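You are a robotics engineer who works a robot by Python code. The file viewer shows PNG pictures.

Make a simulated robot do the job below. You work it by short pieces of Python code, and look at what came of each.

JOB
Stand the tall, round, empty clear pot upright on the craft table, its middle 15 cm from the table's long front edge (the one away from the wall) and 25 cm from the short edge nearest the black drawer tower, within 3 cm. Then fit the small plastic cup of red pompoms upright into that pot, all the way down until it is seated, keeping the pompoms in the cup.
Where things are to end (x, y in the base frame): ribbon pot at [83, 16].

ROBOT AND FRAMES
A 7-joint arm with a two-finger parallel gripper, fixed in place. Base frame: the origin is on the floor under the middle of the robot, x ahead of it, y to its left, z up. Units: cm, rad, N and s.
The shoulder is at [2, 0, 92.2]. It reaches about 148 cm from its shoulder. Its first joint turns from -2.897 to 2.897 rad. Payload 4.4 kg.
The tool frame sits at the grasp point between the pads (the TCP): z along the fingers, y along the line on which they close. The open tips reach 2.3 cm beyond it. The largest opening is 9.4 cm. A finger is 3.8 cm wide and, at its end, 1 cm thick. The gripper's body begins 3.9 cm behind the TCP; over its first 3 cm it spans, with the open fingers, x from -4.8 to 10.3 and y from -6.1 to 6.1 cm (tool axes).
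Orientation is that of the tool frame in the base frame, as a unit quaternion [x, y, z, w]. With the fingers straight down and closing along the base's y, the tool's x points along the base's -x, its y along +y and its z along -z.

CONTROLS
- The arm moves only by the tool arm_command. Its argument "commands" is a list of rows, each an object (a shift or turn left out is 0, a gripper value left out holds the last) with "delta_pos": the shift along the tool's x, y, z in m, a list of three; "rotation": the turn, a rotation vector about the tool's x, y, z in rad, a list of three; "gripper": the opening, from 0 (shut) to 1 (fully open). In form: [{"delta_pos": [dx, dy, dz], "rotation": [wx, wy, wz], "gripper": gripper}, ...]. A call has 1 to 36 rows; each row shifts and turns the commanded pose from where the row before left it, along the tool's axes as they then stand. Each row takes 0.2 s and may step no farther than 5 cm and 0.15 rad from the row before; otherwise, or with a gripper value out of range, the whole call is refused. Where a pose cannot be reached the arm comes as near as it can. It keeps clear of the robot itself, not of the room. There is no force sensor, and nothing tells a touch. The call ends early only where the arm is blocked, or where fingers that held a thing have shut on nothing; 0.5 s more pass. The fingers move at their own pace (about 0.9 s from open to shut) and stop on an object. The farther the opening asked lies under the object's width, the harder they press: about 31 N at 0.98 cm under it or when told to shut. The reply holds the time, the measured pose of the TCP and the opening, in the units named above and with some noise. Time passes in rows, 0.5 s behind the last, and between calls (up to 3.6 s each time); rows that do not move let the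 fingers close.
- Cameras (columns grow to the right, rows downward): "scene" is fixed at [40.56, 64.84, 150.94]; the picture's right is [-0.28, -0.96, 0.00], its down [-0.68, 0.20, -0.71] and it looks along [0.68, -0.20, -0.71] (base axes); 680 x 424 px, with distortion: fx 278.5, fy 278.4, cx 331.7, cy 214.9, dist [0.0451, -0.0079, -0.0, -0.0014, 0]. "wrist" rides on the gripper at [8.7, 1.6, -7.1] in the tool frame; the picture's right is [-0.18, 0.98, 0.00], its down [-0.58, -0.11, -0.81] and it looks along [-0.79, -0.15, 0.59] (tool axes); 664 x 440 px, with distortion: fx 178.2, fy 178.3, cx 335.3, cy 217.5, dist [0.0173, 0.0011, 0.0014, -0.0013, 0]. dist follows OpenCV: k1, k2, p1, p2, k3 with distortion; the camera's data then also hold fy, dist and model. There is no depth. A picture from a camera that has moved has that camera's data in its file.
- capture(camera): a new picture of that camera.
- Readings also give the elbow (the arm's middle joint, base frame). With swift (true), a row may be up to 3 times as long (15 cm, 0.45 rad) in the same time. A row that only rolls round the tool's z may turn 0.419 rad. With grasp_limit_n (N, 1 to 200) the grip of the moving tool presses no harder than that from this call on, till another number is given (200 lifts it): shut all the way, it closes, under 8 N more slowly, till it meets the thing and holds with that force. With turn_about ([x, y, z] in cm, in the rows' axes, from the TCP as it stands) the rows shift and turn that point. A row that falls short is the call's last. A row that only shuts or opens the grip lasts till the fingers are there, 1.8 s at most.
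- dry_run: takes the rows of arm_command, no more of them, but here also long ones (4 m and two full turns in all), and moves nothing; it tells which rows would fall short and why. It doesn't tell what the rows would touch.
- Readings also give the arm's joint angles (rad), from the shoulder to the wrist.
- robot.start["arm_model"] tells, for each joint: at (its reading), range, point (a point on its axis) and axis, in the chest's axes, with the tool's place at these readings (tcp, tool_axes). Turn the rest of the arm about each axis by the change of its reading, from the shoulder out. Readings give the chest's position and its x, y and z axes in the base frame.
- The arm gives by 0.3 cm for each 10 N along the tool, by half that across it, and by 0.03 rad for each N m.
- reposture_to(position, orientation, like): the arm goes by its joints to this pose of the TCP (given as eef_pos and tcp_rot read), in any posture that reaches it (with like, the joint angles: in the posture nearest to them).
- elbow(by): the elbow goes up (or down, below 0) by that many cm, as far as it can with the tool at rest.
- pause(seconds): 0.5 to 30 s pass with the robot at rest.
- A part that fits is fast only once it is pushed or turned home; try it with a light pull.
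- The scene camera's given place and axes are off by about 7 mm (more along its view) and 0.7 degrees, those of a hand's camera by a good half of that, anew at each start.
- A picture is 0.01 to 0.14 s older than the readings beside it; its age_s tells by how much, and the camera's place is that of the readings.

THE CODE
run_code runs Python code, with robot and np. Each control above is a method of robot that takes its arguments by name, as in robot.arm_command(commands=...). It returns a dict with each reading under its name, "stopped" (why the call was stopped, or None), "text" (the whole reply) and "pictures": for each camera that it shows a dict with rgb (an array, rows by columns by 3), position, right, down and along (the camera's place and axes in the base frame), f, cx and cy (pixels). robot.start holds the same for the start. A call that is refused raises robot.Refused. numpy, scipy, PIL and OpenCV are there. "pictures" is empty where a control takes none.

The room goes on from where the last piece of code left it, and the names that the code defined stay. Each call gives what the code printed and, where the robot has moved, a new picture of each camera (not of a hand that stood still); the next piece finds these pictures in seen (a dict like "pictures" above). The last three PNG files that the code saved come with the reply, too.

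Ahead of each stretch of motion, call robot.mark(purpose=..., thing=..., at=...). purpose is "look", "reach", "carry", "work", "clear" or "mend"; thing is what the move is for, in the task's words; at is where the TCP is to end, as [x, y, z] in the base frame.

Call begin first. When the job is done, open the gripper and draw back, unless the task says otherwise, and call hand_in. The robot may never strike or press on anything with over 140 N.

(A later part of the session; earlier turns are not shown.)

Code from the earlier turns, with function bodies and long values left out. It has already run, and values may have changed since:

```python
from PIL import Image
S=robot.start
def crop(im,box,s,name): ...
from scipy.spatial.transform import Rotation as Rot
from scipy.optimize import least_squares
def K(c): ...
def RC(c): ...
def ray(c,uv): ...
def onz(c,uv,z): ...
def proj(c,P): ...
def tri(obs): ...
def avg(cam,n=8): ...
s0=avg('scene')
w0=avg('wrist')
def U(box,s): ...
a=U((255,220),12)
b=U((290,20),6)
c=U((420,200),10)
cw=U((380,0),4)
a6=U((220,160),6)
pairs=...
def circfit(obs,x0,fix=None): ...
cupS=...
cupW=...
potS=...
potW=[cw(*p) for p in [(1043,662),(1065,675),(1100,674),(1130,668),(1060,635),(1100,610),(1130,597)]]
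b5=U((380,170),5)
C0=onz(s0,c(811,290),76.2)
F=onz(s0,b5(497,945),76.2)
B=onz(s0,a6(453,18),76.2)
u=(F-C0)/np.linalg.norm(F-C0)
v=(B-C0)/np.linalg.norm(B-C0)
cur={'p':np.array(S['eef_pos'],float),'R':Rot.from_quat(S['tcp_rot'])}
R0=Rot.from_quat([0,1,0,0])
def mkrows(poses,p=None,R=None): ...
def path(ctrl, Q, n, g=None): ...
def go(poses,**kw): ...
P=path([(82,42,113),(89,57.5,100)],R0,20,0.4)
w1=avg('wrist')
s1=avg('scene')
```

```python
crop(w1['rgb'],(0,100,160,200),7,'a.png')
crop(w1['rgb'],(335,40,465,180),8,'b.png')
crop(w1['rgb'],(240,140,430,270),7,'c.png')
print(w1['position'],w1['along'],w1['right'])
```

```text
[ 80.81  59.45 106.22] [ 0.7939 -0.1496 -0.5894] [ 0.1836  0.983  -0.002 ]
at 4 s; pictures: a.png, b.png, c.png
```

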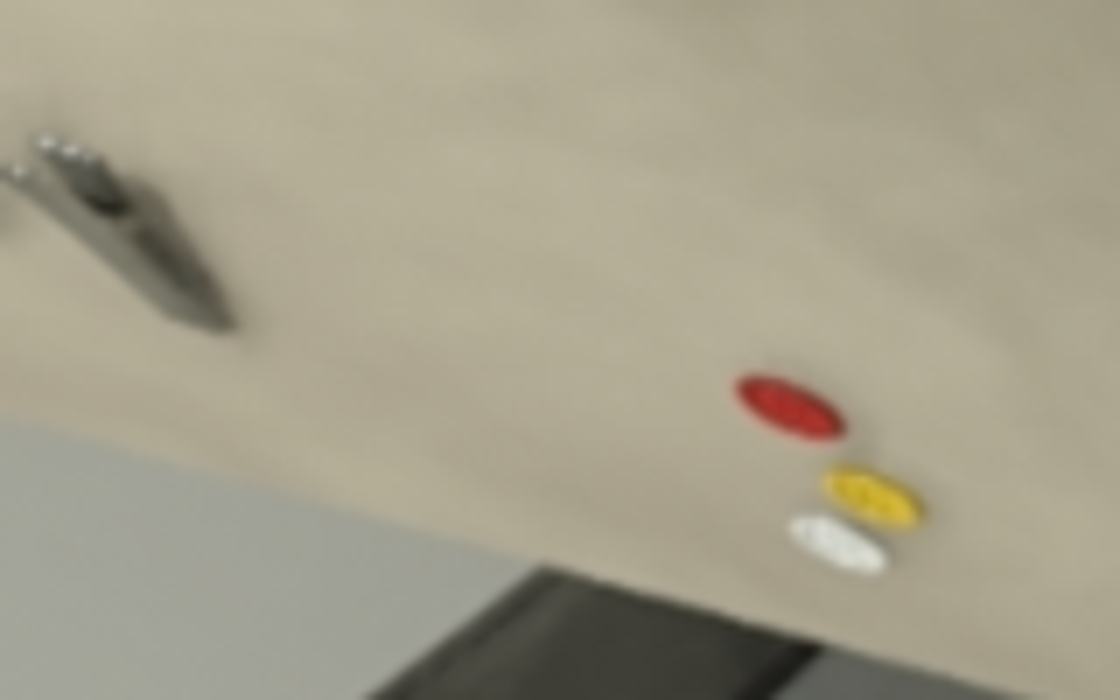

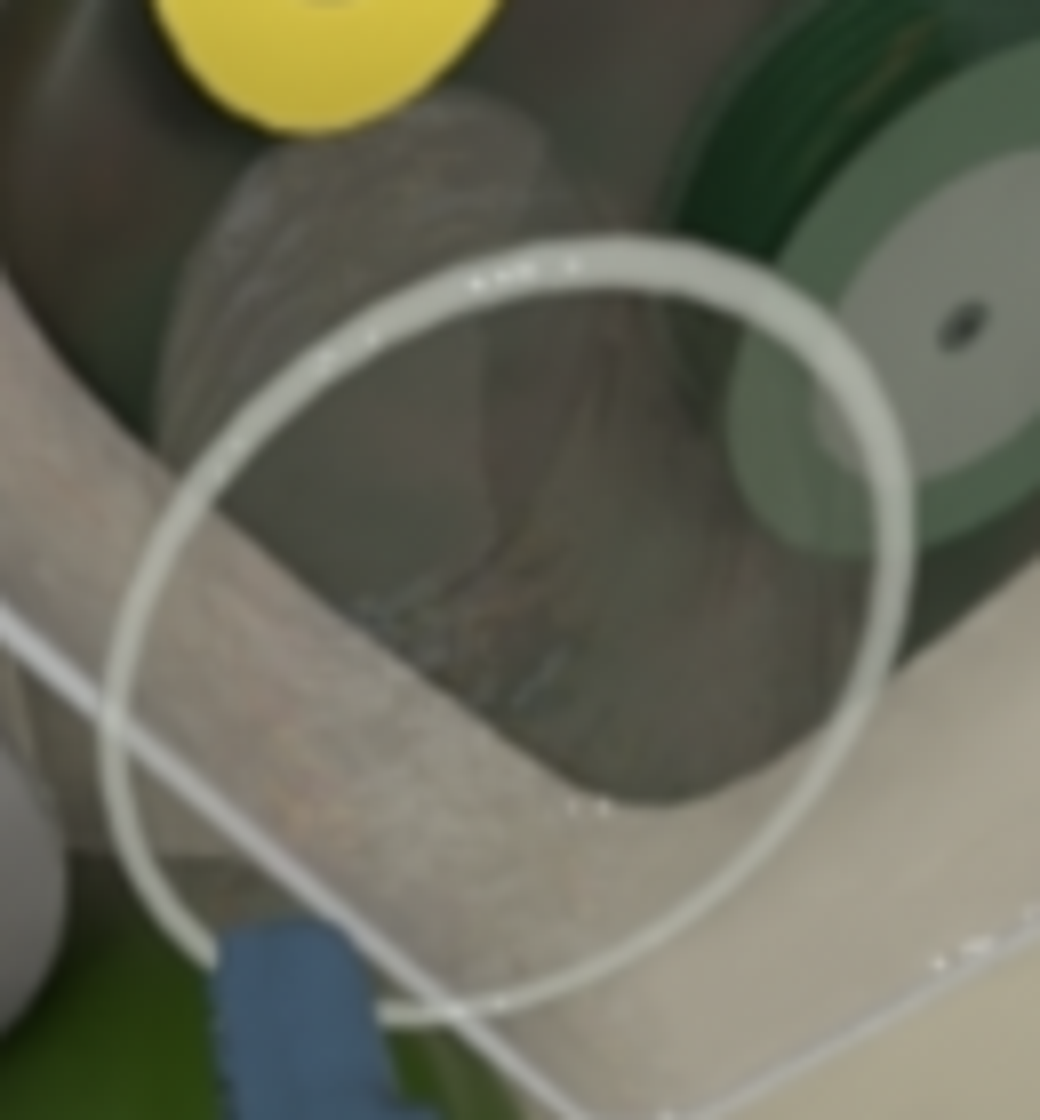

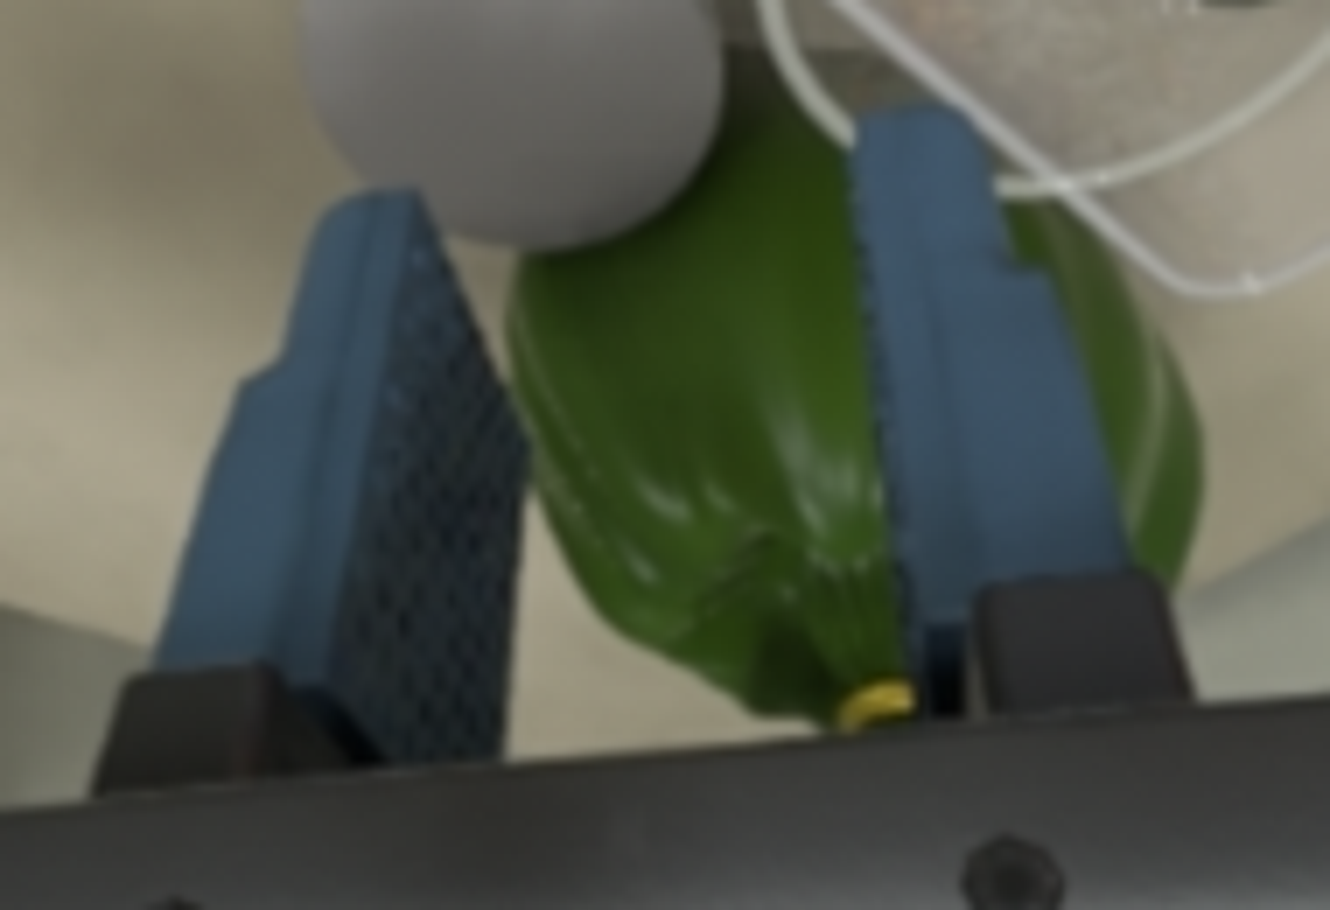

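```python
a1=U((0,100),7);b1=U((335,40),8);c1=U((240,140),7);f0=U((180,130),4);g1=U((240,0),4.5);sh1=U((240,160),8);sh0=U((560,120),9)
wt=dict(w0);wt['position']=np.array([8.66,1.60,-7.14])
for k in ['right','down','along']: wt[k]=R0.inv().apply(S['pictures']['wrist'][k])
def corr(c,e):
    c=dict(c);M=RC(c);u_,_,v_=np.linalg.svd(M);M=u_@v_;c['position']=np.array(c['position'])+M.T@e[:3]
    M=Rot.from_rotvec(e[3:]).as_matrix().T@M
    c['right'],c['down'],c['along']=M;return c
def toolpose(c):
    Rm=RC(c).T@np.linalg.inv(RC(wt).T); return np.array(c['position'])-Rm@wt['position'],Rm
print(toolpose(w0)[0],toolpose(w1)[0])
cams={'s':s0,'w0':w0,'w1':w1,'wt':wt}
PT={k:{'s':p,'w0':q} for k,(p,q) in pairs.items() if k in('corner','red','yel','wh','clip1','clip2')}
PT['red']['w1']=a1(791,408);PT['yel']['w1']=a1(874,497);PT['wh']['w1']=a1(838,544)
PT['spool']={'s':a(158,590),'w1':b1(963,327)}
CI={'cup':({'s':cupS,'w0':cupW},[70.2,16.7,81.7,3.6]),
'pot':({'s':potS,'w0':[U((594,90),10)(*p) for p in [(462,755),(500,790),(570,792),(660,775),(510,690),(600,620)]],'w1':[b1(*p) for p in [(620,262),(480,283),(330,357),(200,495),(135,620),(113,740),(140,875),(195,945),(400,1015),(500,1001),(640,950),(770,835),(860,700),(895,540),(860,390),(760,295)]]},[90.4,62.8,89,4.4]),
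'lid':({'s':[a(*p) for p in [(800,142),(690,178),(633,275),(680,365),(785,400),(900,360),(950,265),(900,175)]],'w1':[g1(*p) for p in [(195,650),(230,578),(310,550),(410,585),(465,680),(430,760),(350,790)]],'w0':[cw(*p) for p in [(666,675),(700,701),(800,682),(870,635),(891,595),(850,567),(760,598)]]},[94,53,84,3.9])}
TL=[('wt',f0(925,77),(1,4.69)),('wt',f0(316,176),(1,-4.69)),('wt',f0(411,322),(-1,-4.69)),('wt',f0(896,247),(-1,4.69)),('wt',c1(855,122),(1,1.88)),('wt',c1(418,189),(1,-1.88)),('wt',c1(531,450),(-1,-1.88))]
LED=[('w0',sh0(848,480)),('w1',sh1(544,397))]
def BA(verbose=True):
    pk=list(PT);ck=list(CI);wk=[k for k in cams if k not in('s','wt')]
    x0=np.r_[np.zeros(12),1.85,2.25,4,0,-9,np.concatenate([tri([(cams[c],uv) for c,uv in PT[k].items()])[0] for k in pk]),np.concatenate([CI[k][1] for k in ck]),np.zeros(6*len(wk))]
    def unpack(x):
        cc={k:corr(v,x[6:12] if k=='s' else x[:6]) for k,v in cams.items()}
        i=17;P={};Cc={}
        for k in pk:P[k]=x[i:i+3];i+=3
        for k in ck:Cc[k]=x[i:i+4];i+=4
        E=x[i:].reshape(-1,6)
        for k,e in zip(wk,E):cc[k]=corr(cc[k],e)
        return cc,P,Cc,E
    def res(x):
        cc,P,Cc,E=unpack(x)
        r=[x[:3]/.3,x[3:6]/.005,x[6:9]/.6,x[9:12]/.009,(x[12:14]-[1.85,2.25])/.08,(E/[.04,.04,.04,.001,.001,.001]).ravel()]
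        for k in pk:
            for c_,uv in PT[k].items(): r.append((proj(cc[c_],P[k])[0]-uv)/.35)
        for k in ck:
            z=Cc[k]
            for c_,pts in CI[k][0].items():
                for uv in pts:
                    Q=onz(cc[c_],uv,z[2]);d=(Q-cc[c_]['position'])@cc[c_]['along']/cc[c_]['f']
                    r.append([(np.hypot(*(Q[:2]-z[:2]))-z[3])/d/.6])
        for c_,uv,(sx,y) in TL: r.append((proj(cc[c_],[sx*x[12],y,x[13]])[0]-uv)/1.)
        r.append((proj(cc['wt'],x[14:17])[0]-[314.5,377])/1)
        for k,uv in LED:
            p,Rm=toolpose(cams[k]);r.append((proj(cc['s'],p+Rm@x[14:17])[0]-uv)/.6)
        r.append([(P['corner'][2]+.25-P['red'][2])/.1,(P['wh'][2]-P['red'][2])/.05,(P['yel'][2]-P['red'][2])/.05])
        return np.concatenate(r)
    o=least_squares(res,x0,x_scale='jac',loss='soft_l1',f_scale=2)
    cc,P,Cc,E=unpack(o.x)
    sd=np.sqrt(np.diag(np.linalg.inv(o.jac.T@o.jac)));_,Ps,Cs,_=unpack(sd)
    print('rms',np.sqrt(np.mean(o.fun**2)).round(2),o.x[:17].round(3))
    for k in P:print(k,P[k].round(2),Ps[k].round(2))
    for k in Cc:print(k,Cc[k].round(2),Cs[k].round(2))
    return o.x,cc,P,Cc
np.set_printoptions(suppress=True,linewidth=150)
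X,cc,PP,CC=BA()
out=[b1(*p) for p in [(620,234),(915,540),(100,740),(505,1012),(310,345),(780,843)]]
inn=[b1(*p) for p in [(610,290),(876,540),(126,740),(497,991),(335,378),(762,826)]]
print(circfit([(cc['w1'],out)],CC['pot'],CC['pot'][2]),circfit([(cc['w1'],inn)],CC['pot'],CC['pot'][2]))
zt=PP['corner'][2]
for p in [(460,88),(540,130),(250,165),(185,275),(158,400)]: print(np.hypot(*(onz(cc['w1'],b1(*p),zt+.3)[:2]-CC['pot'][:2])))
for p in [(590,620),(330,670),(400,722)]: print(np.hypot(*(onz(cc['s'],a(*p),zt+.3)[:2]-CC['pot'][:2])))
print('tub',tri([(cc['s'],a(843,540)),(cc['w1'],g1(264,335))]),tri([(cc['s'],a(185,152)),(cc['w1'],g1(778,818))]))
```

```text
[ 66.21   1.15 113.12] [89.4903711  57.83727036 99.10728658]
rms 0.95 [ 0.118 -0.079  0.418 -0.004 -0.008  0.004 -0.32  -0.175 -0.12  -0.004 -0.004  0.011  1.804  2.235  2.568  0.    -7.381]
corner [ 89.44 -12.34  74.42] [0.22 0.15 0.2 ]
red [94.92 11.18 74.66] [0.17 0.12 0.18]
yel [97.87  9.91 74.66] [0.17 0.13 0.18]
wh [99.17  6.8  74.68] [0.18 0.13 0.18]
clip1 [88.15  1.67 74.8 ] [0.22 0.14 0.27]
clip2 [85.23  0.33 74.74] [0.21 0.14 0.27]
spool [90.38 70.53 82.9 ] [0.14 0.13 0.27]
cup [70.89 16.94 80.26  3.66] [0.13 0.09 0.17 0.03]
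pot [91.5  63.52 88.09  4.6 ] [0.11 0.07 0.17 0.03]
lid [95.72 53.28 82.86  4.35] [0.13 0.09 0.18 0.04]
(array([91.47, 63.54, 88.09,  4.8 ]), np.float64(0.017)) (array([91.47, 63.51, 88.09,  4.4 ]), np.float64(0.04))
3.434572329287622
3.8352599622461923
2.9691334037797903
2.982310773436747
3.3625659320157717
3.3226694741733374
3.778293345115214
2.3992105931888
tub (array([86.48, 54.53, 83.58]), [array([-0.2,  0.1]), array([-0.6,  0.3])]) (array([103.64,  68.05,  83.65]), [array([0., 0.]), array([-0. ,  0.1])])
at 4 s; pictures: none, as the robot has not moved
```

```python
def ring(cn,r,n=90,Rm=np.eye(3)):
    t=np.linspace(0,2*np.pi,n);return np.array(cn)+np.c_[r*np.cos(t),r*np.sin(t),0*t]@Rm.T
from PIL import ImageDraw
def over(cam,box,s,name,curves=[],lo=None,hi=None):
    im=cam['rgb'].astype(float)
    if lo is not None: im=np.clip((im-lo)/(hi-lo),0,1)*255
    I=Image.fromarray(im.astype(np.uint8)).crop(box).resize((int((box[2]-box[0])*s),int((box[3]-box[1])*s)),Image.BICUBIC)
    d=ImageDraw.Draw(I)
    for cv,col in zip(curves,['red','cyan','yellow','lime','magenta','orange']*5):
        for u,v in (proj(cam,cv)+.5-box[:2])*s: d.ellipse([u-1,v-1,u+1,v+1],fill=col)
    I.save(name)
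botW=[b1(*p) for p in [(460,88),(510,103),(410,98),(250,165),(185,275),(158,400)]];botS=[a(*p) for p in [(590,620),(330,670),(400,722),(360,702),(583,650)]]
bt=circfit([(cc['w1'],botW),(cc['s'],botS)],[91.5,63.5,75,3.3]);print(bt)
cv=[ring(CC['pot'][:3],4.6),ring(bt[0][:3],bt[0][3]),ring([91.5,63.5,75],3.4)]
over(cc['w1'],(335,30,465,180),7,'a.png',cv,30,150)
over(cc['s'],(262,228,318,296),15,'b.png',cv,20,150)
```

```text
(array([91.21, 63.64, 77.98,  3.54]), np.float64(0.051))
at 4 s; pictures: a.png, b.png
```

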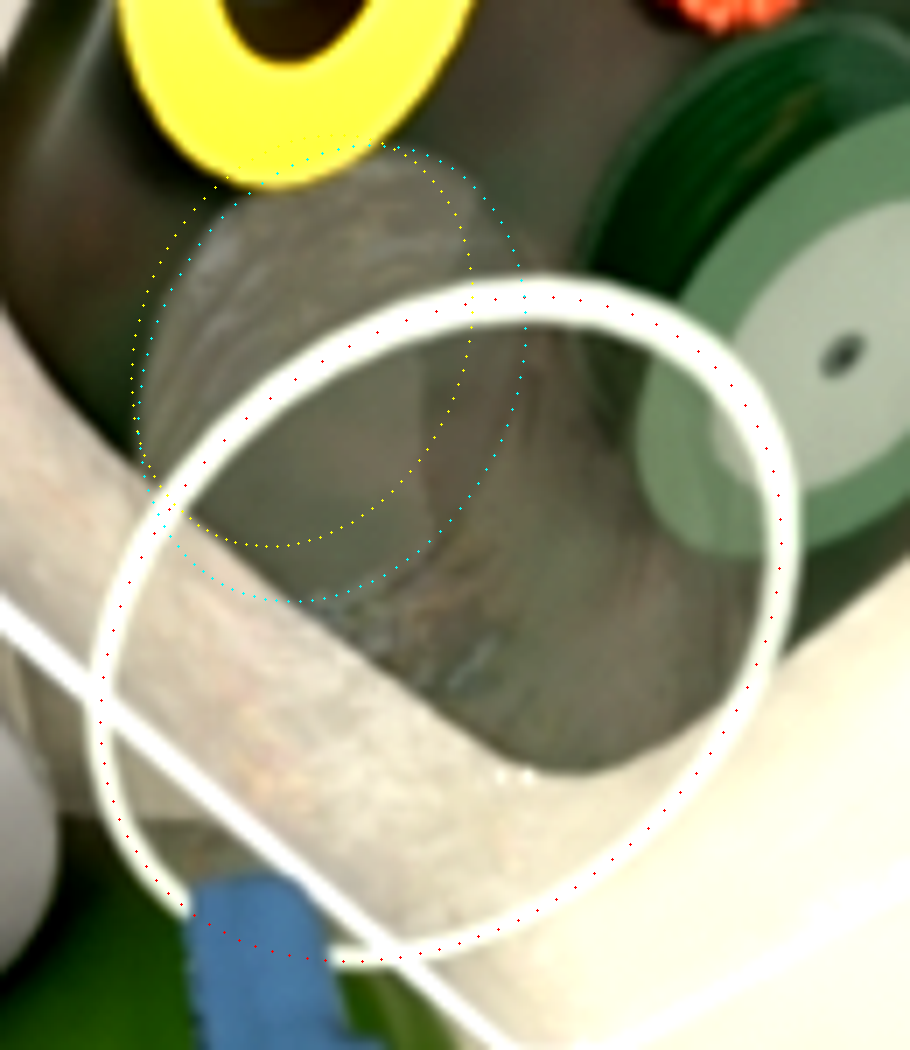

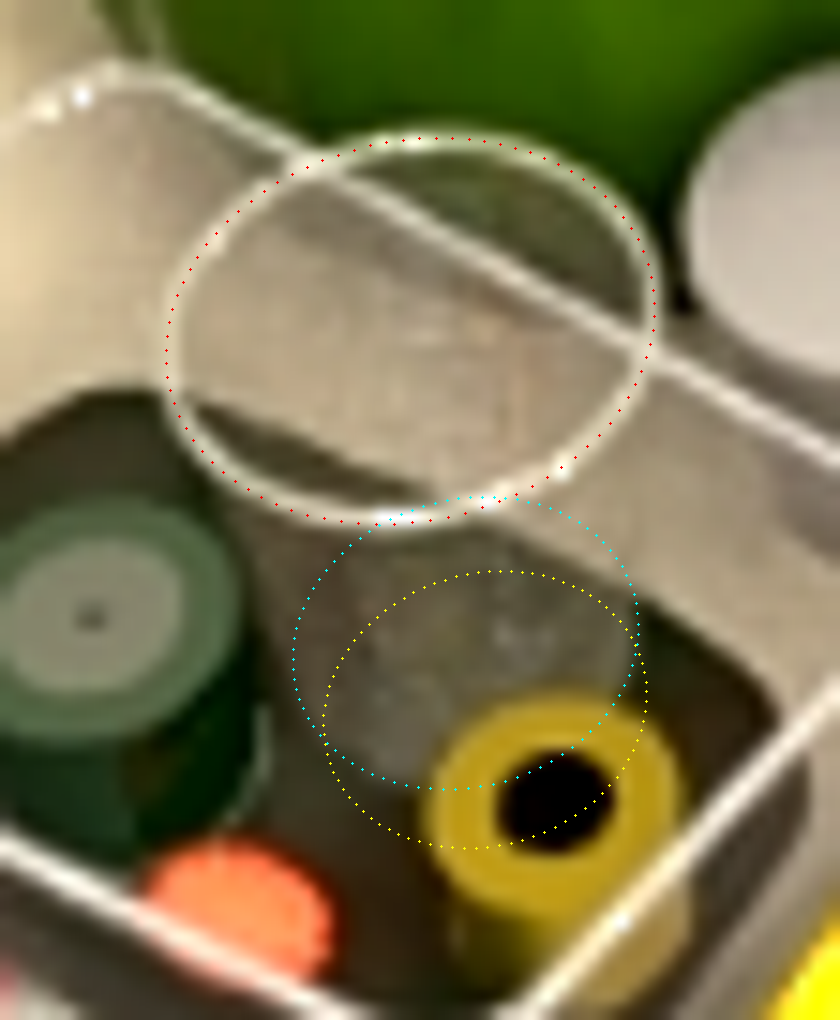

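```python
Rg=Rot.from_euler('x',5.3,degrees=True)*R0
robot.mark(purpose='reach',thing='tall clear pot',at=[91.45,59.3,87.4])
r=go(path([(91.45,58.6,95),(91.45,59.3,87.3)],Rg,9))
w2=avg('wrist');s2=avg('scene')
over(corr(w2,X[:6]),(250,60,500,280),4.5,'a.png',[ring(CC['pot'][:3],4.6),ring(bt[0][:3],bt[0][3])])
```

```text
None 6.7 [91.58, 59.2, 87.43] [0.0, 0.999, 0.046, 0.001] 3.76 [-0.572, 0.675, 0.271, 1.196, 0.094, 0.951, 0.52]
at 7 s; pictures: scene, wrist, a.png
```

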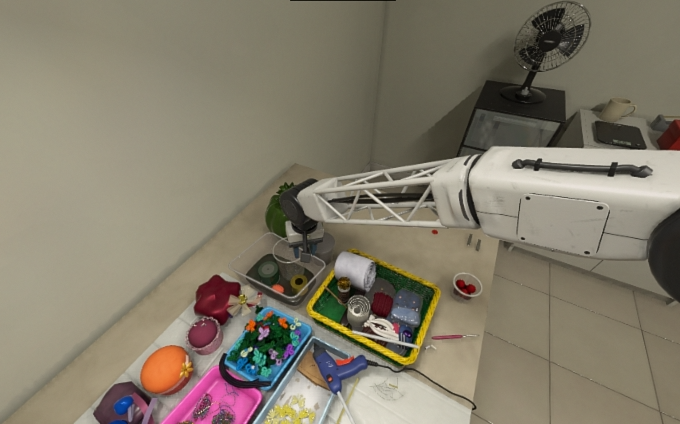

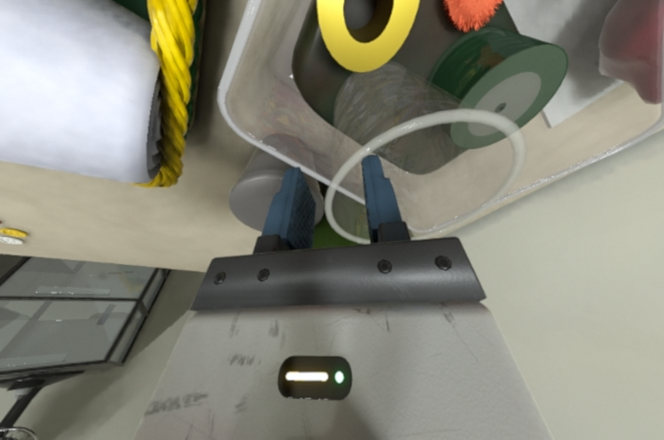

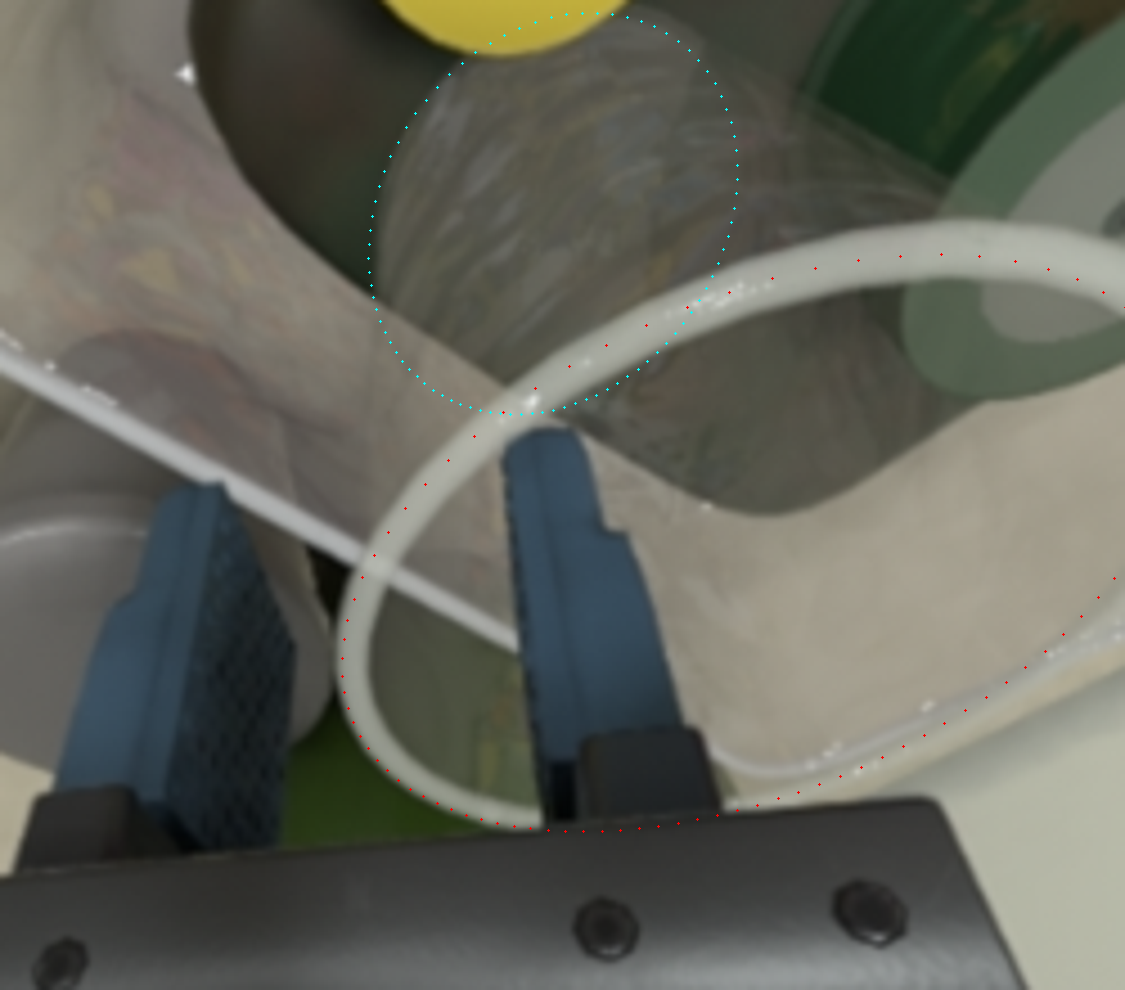

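```python
r=go([(cur['p'],cur['R'],0.0)],grasp_limit_n=15)
w3=avg('wrist')
over(corr(w3,X[:6]),(280,50,550,270),4.5,'a.png',[ring(CC['pot'][:3],4.6),ring(bt[0][:3],bt[0][3])])
crop(w2['rgb'],(280,50,550,270),4.5,'b.png')
```

```text
None 8.7 [91.61, 59.45, 87.37] [-0.002, 0.999, 0.049, 0.003] 0.86 [-0.572, 0.672, 0.271, 1.197, 0.098, 0.946, 0.517]
at 9 s; pictures: scene, wrist, a.png, b.png
```

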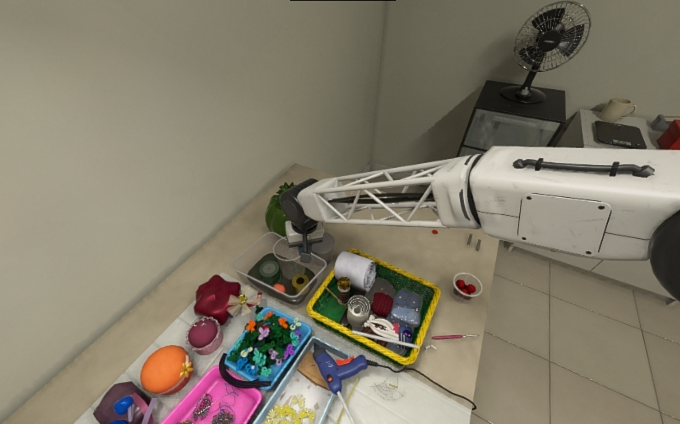

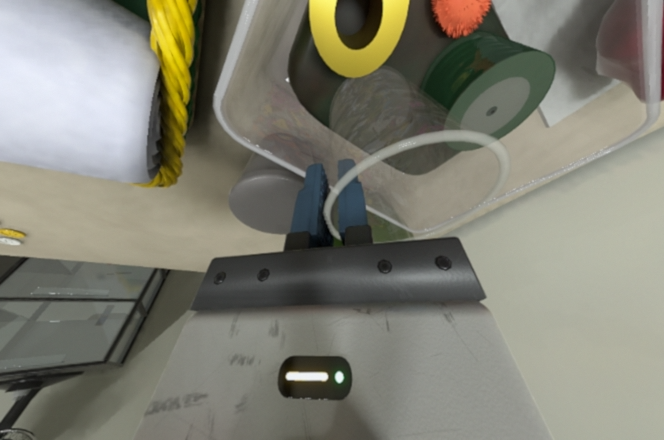

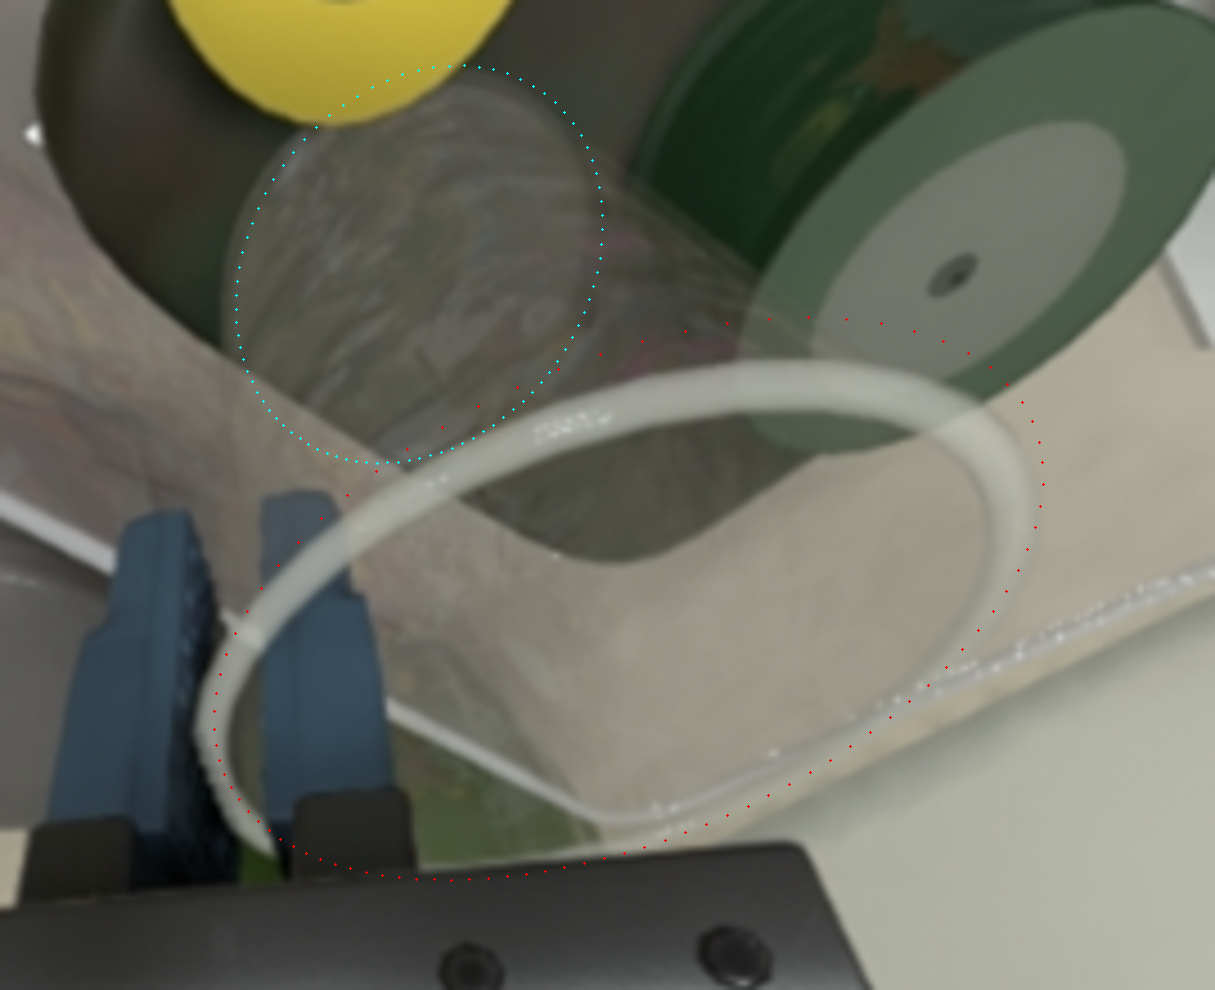

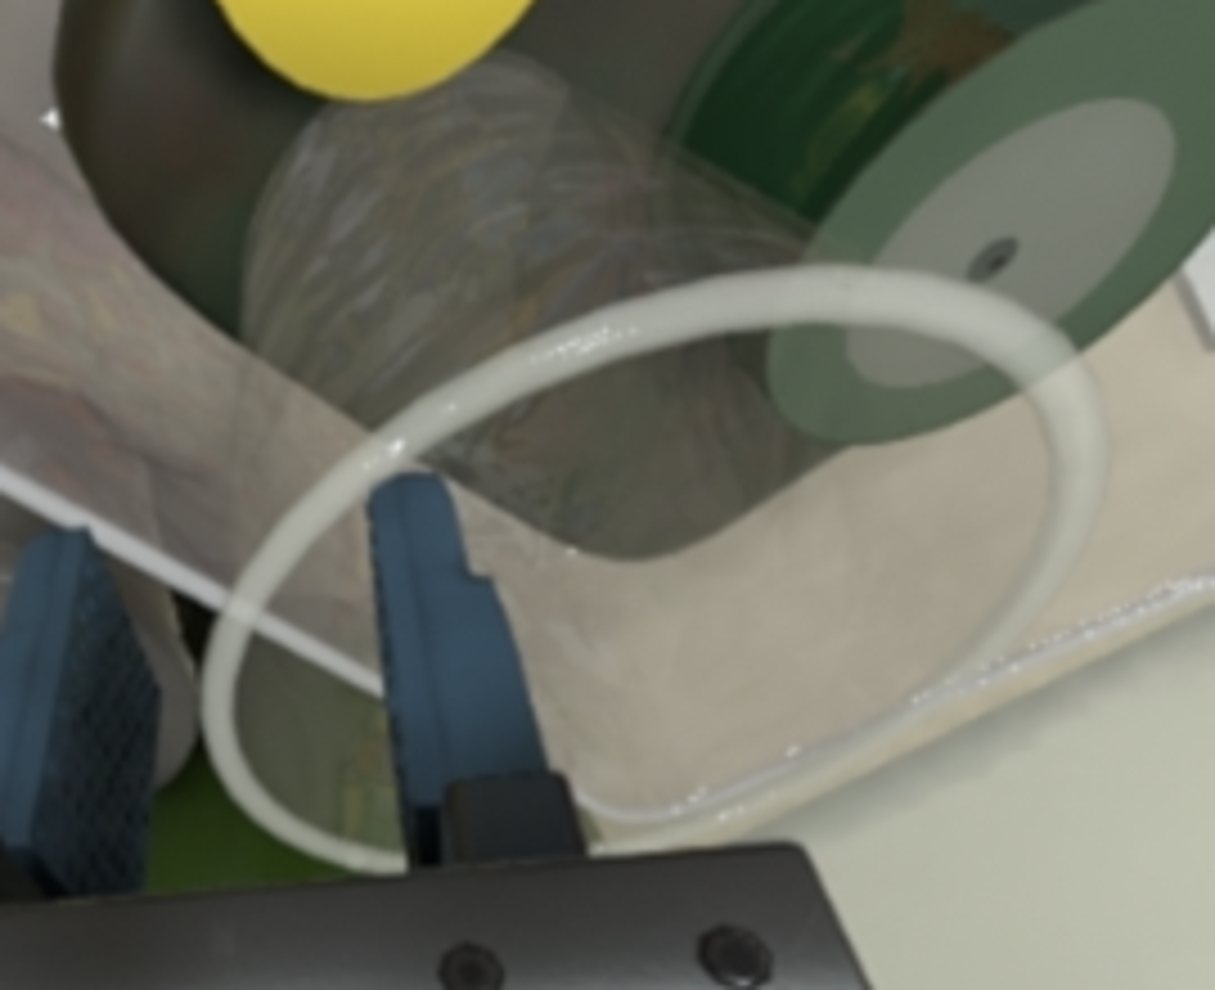

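```python
print('roll',tri([(cc['s'],np.array([370,277.])),(cc['w0'],cw(815,392))]))
robot.mark(purpose='carry',thing='tall clear pot',at=[82.4,11.8,84])
r=go(path([(91.45,59.3,97),(91.3,58.5,102)],Rg,9))
w4=avg('wrist');s4=avg('scene')
crop(w4['rgb'],(300,50,530,260),5,'a.png')
crop(s4['rgb'],(225,190,345,315),8,'b.png')
```

```text
roll (array([79.63, 43.24, 83.11]), [array([-0.4, -1.7]), array([ 1.2, -3.2])])
None 11.0 [91.37, 58.47, 101.92] [0.0, 0.999, 0.047, 0.002] 0.85 [-0.567, 0.595, 0.213, 1.176, 0.087, 1.107, 0.529]
at 11 s; pictures: scene, wrist, a.png, b.png
```

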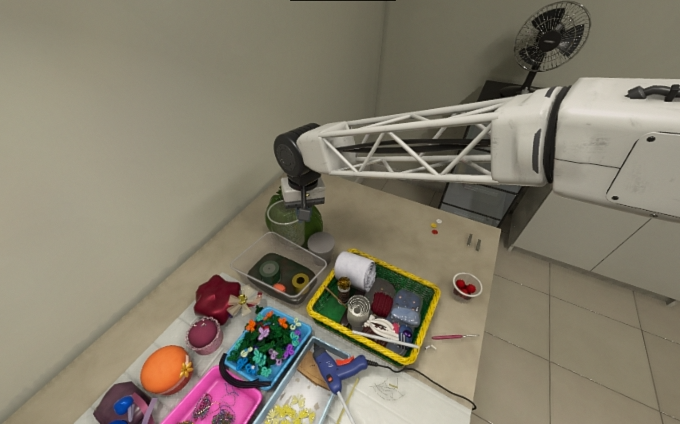

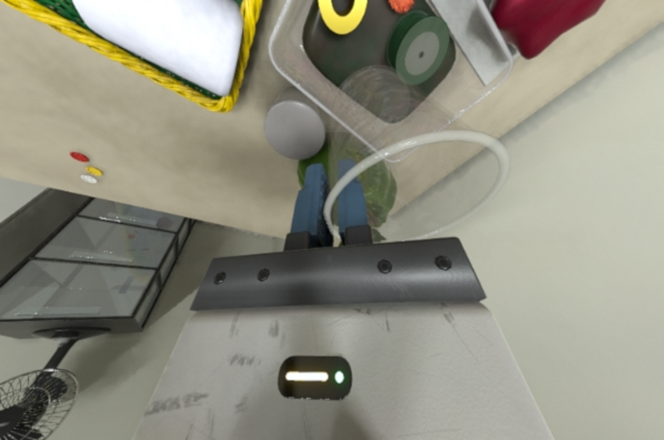

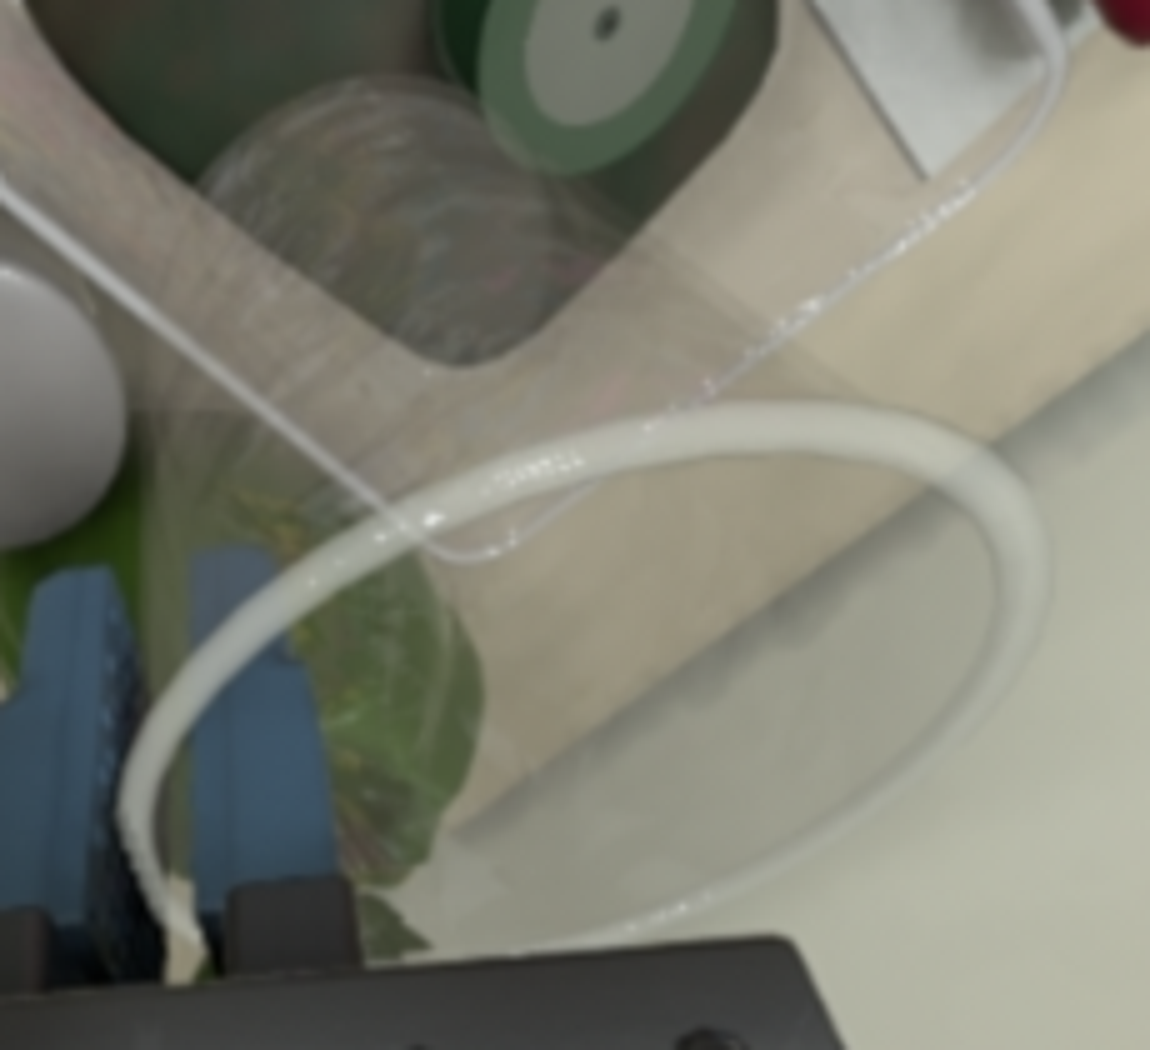

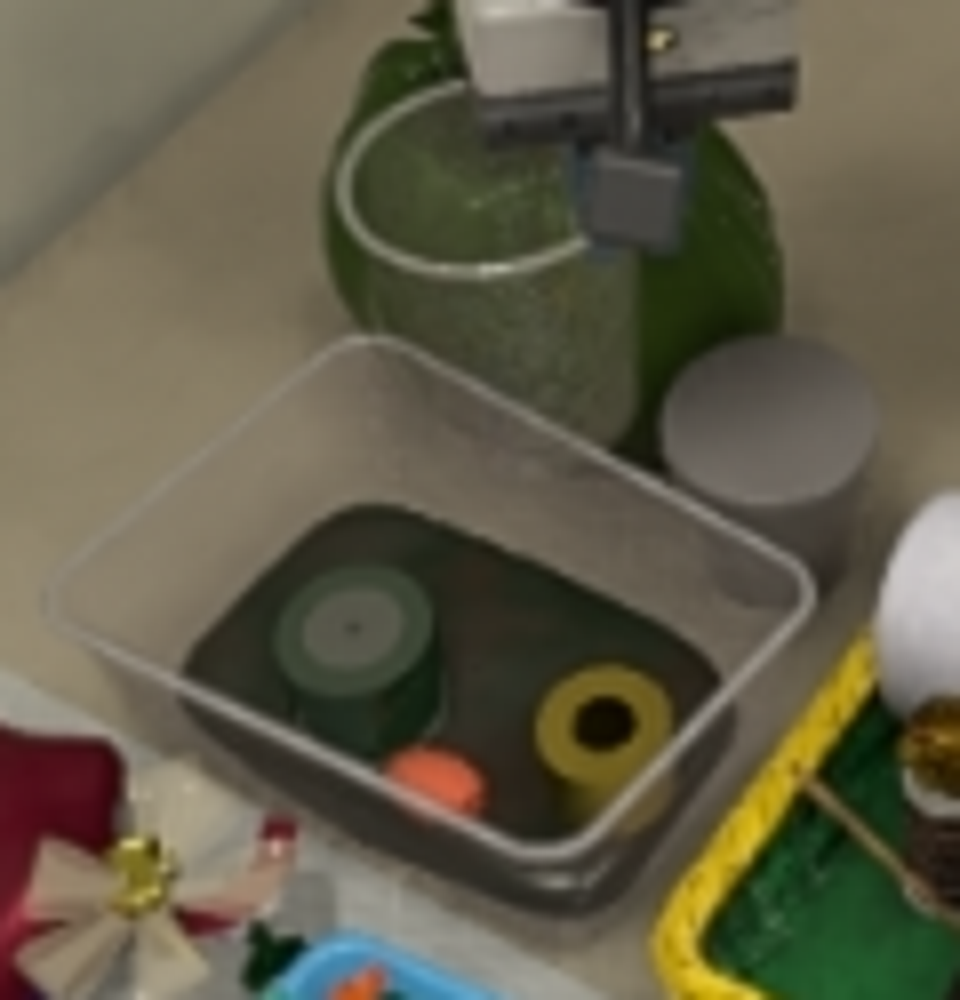

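```python
b2=U((280,50),4.5);a4=U((300,50),5);b4=U((225,190),8)
cams['w2']=w2;cams['w4']=w4
CI['pot'][0]['w2']=[b2(*p) for p in [(840,292),(700,305),(590,342),(450,412),(330,510),(250,610),(219,710),(250,800),(350,858),(960,322),(1050,385),(1080,470),(1040,590),(725,818)]]
PT['spool']['w2']=b2(993,258)
def blob(cam,uv,kind,h=12):
    u,v=int(round(uv[0])),int(round(uv[1]));im=cam['rgb'][v-h:v+h+1,u-h:u+h+1].astype(float)
    f={'red':im[...,0]-im[...,1],'yel':im[...,1]-im[...,2],'wh':im[...,2]}[kind]
    bg=np.median(f);top=f[h-2:h+3,h-2:h+3].max();m=np.clip((f-bg)/(top-bg)-.35,0,.3)
    from scipy import ndimage as ni
    L,n=ni.label(m>0);m=m*(L==L[h,h]);y,x=ni.center_of_mass(m);return np.array([u-h+x,v-h+y])
for k in('red','yel','wh'):
    p=proj(corr(w4,X[:6]),PP[k])[0];PT[k]['w4']=blob(w4,p,k);print(p,PT[k]['w4'])
LED.append(('w4',b4(657,40)))
import inspect
X,cc,PP,CC=BA()
rimW=[a4(*p) for p in [(770,425),(650,435),(540,468),(420,520),(310,590),(210,675),(145,770),(143,850),(178,925),(890,440),(975,482),(1022,570),(1000,660),(930,750),(800,848),(685,908)]]
rimS=[b4(*p) for p in [(455,87),(385,118),(343,185),(380,250),(475,271),(570,247)]]
def circ3(obs,x0,rad):
    def res(x):
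        n=Rot.from_rotvec([x[3],x[4],0]).apply([0,0,1]);r=[]
        for c_,pts in obs:
            cv=proj(c_,ring(x[:3],rad,721,Rot.from_rotvec([x[3],x[4],0]).as_matrix()))
            for p in pts:
                i=np.argmin(np.linalg.norm(cv[:-1]-p,axis=1));t=cv[i+1]-cv[i];t/=np.linalg.norm(t);d=p-cv[i]
                r.append(t[0]*d[1]-t[1]*d[0])
        return r
    o=least_squares(res,np.r_[x0,0,0],x_scale=[1,1,1,.1,.1]);print(o.x[:3].round(2),np.degrees(o.x[3:]).round(1),np.std(o.fun).round(2));return o.x
circ3([(cc['w2'],CI['pot'][0]['w2'])],CC['pot'][:3],CC['pot'][3])
circ3([(cc['w4'],rimW)],[92,62.7,102.7],CC['pot'][3])
h4=circ3([(cc['w4'],rimW),(cc['s'],rimS)],[92,62.7,102.7],CC['pot'][3])
print(toolpose(w4)[0])
botW2=[b2(*p) for p in [(490,47),(540,68),(320,112),(270,185),(243,280)]]
bt=circfit([(cc['w1'],botW),(cc['s'],botS),(cc['w2'],botW2)],[91.5,63.5,75,3.3]);print(bt)
Rp=Rot.from_rotvec([*h4[3:],0]).as_matrix()
cv=[ring(h4[:3],CC['pot'][3],90,Rp),ring(h4[:3]-Rp[:,2]*10.1,3.54,90,Rp)]
over(cc['w4'],(300,50,530,260),5,'a.png',cv);over(corr(s4,X[6:12]),(255,190,325,270),12,'b.png',cv)
```

```text
[ 78.73725202 157.46445336] [ 78.76605332 156.64402616]
[ 93.56496471 171.28084268] [ 93.74261346 170.63920195]
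[ 88.237571   179.29243694] [ 88.4484773  178.66430407]
rms 1.05 [ 0.088 -0.086  0.373 -0.007 -0.005  0.003 -0.273 -0.179 -0.261 -0.003 -0.006  0.009  1.81   2.208  2.466 -0.048 -7.432]
corner [ 89.62 -12.29  74.44] [0.19 0.14 0.18]
red [95.05 11.29 74.68] [0.13 0.1  0.16]
yel [98.01 10.02 74.69] [0.13 0.1  0.16]
wh [99.33  6.9  74.7 ] [0.14 0.11 0.16]
clip1 [88.28  1.74 74.84] [0.2  0.12 0.26]
clip2 [85.36  0.39 74.78] [0.19 0.12 0.27]
spool [90.36 70.7  82.79] [0.1  0.1  0.16]
cup [70.94 16.97 80.3   3.66] [0.11 0.07 0.16 0.03]
pot [91.41 63.62 88.22  4.59] [0.08 0.05 0.12 0.02]
lid [95.68 53.41 82.97  4.35] [0.11 0.07 0.15 0.04]
[91.45 63.61 88.21] [ 1.1 -0.2] 0.84
[ 91.71  62.54 102.69] [-0.8  2.7] 0.5
[ 91.71  62.54 102.69] [-0.8  2.6] 0.51
[ 91.3489459   58.48808127 101.87456102]
(array([91.18, 63.75, 77.99,  3.54]), np.float64(0.048))
at 11 s; pictures: a.png, b.png
```

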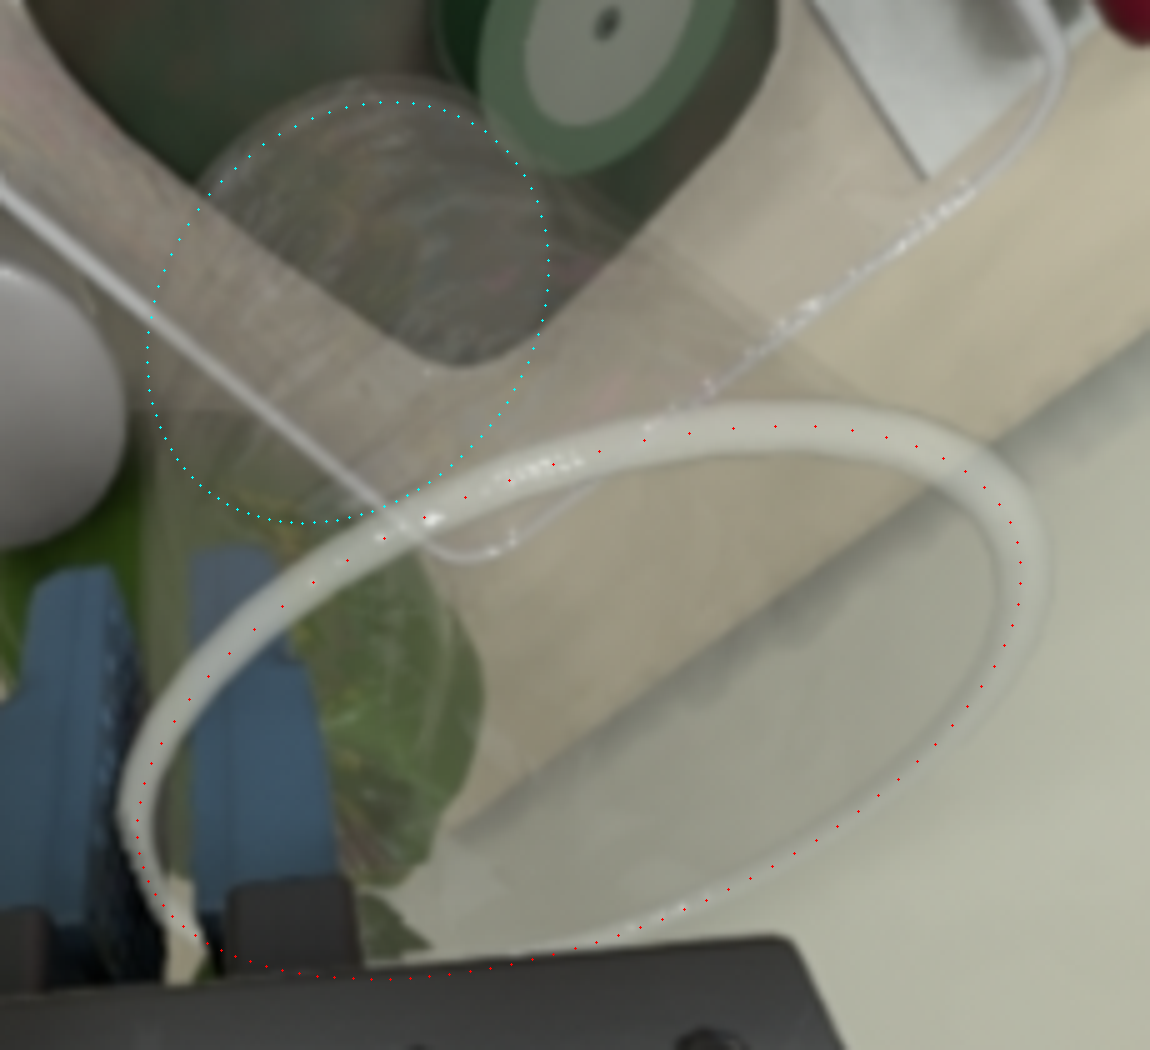

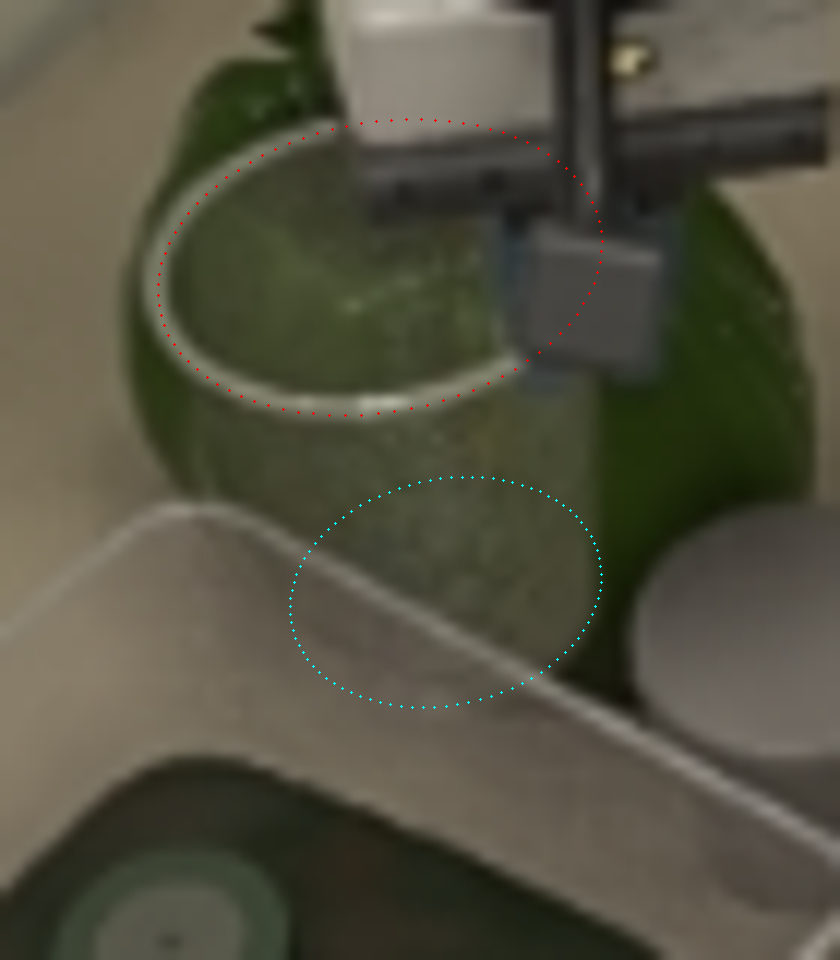

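```python
dR=Rot.from_rotvec(np.radians([1.2,-2.7,0]));Rpl=dR*Rg
off=dR.apply(h4[:3]-np.array([91.33,58.49,101.93]));print(off)
place=np.array([82.9,16.0,74.45+10.3])-off;print(place)
for p in [(437,290),(353,252),(395,270)]: print(onz(cc['s'],np.array(p,float),82))
P=path([(90,35,103),(place[0],place[1],106),(place[0],place[1],97),place+[0,0,2.0]],Rpl,22)
print(np.array([p[0] for p in P]).round(1))
robot.mark(purpose='carry',thing='tall clear pot',at=place.round(1).tolist())
r=go(P)
w5=avg('wrist');s5=avg('scene')
rim=np.array(r['eef_pos'])+off
cv=[ring(rim,4.59),ring(rim-[0,0,10.3],3.54),ring([rim[0],rim[1],74.45],3.54)]
over(corr(w5,X[:6]),(300,30,530,260),5,'a.png',cv);over(corr(s5,X[6:12]),(400,215,500,315),10,'b.png',cv)
```

```text
[0.34458756 4.03085053 0.86426145]
[82.55541244 11.96914947 83.88573855]
[70.7743853  27.03076132 82.        ]
[89.54363463 44.72588886 82.        ]
[79.87345725 35.18091017 82.        ]
[[ 91.3  58.1 102. ]
 [ 91.2  57.1 102.1]
 [ 91.1  55.5 102.1]
 [ 90.9  53.3 102.2]
 [ 90.6  50.5 102.4]
 [ 90.2  47.2 102.6]
 [ 89.7  43.6 102.7]
 [ 89.1  40.  102.9]
 [ 88.5  36.4 103. ]
 [ 87.8  32.8 103. ]
 [ 87.   29.3 102.8]
 [ 86.2  25.7 102.5]
 [ 85.4  22.2 101.9]
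 [ 84.5  18.8 100.9]
 [ 83.7  15.8  99.1]
 [ 83.   13.5  96.3]
 [ 82.7  12.5  93.3]
 [ 82.6  12.1  90.6]
 [ 82.6  12.   88.6]
 [ 82.6  12.   87.1]
 [ 82.6  12.   86.2]
 [ 82.6  12.   85.9]]
None 15.6 [82.75, 12.04, 85.91] [-0.001, 0.998, 0.058, 0.025] 0.85 [-0.124, 0.293, 0.415, 1.709, 0.175, 0.668, -0.012]
at 16 s; pictures: scene, wrist, a.png, b.png
```

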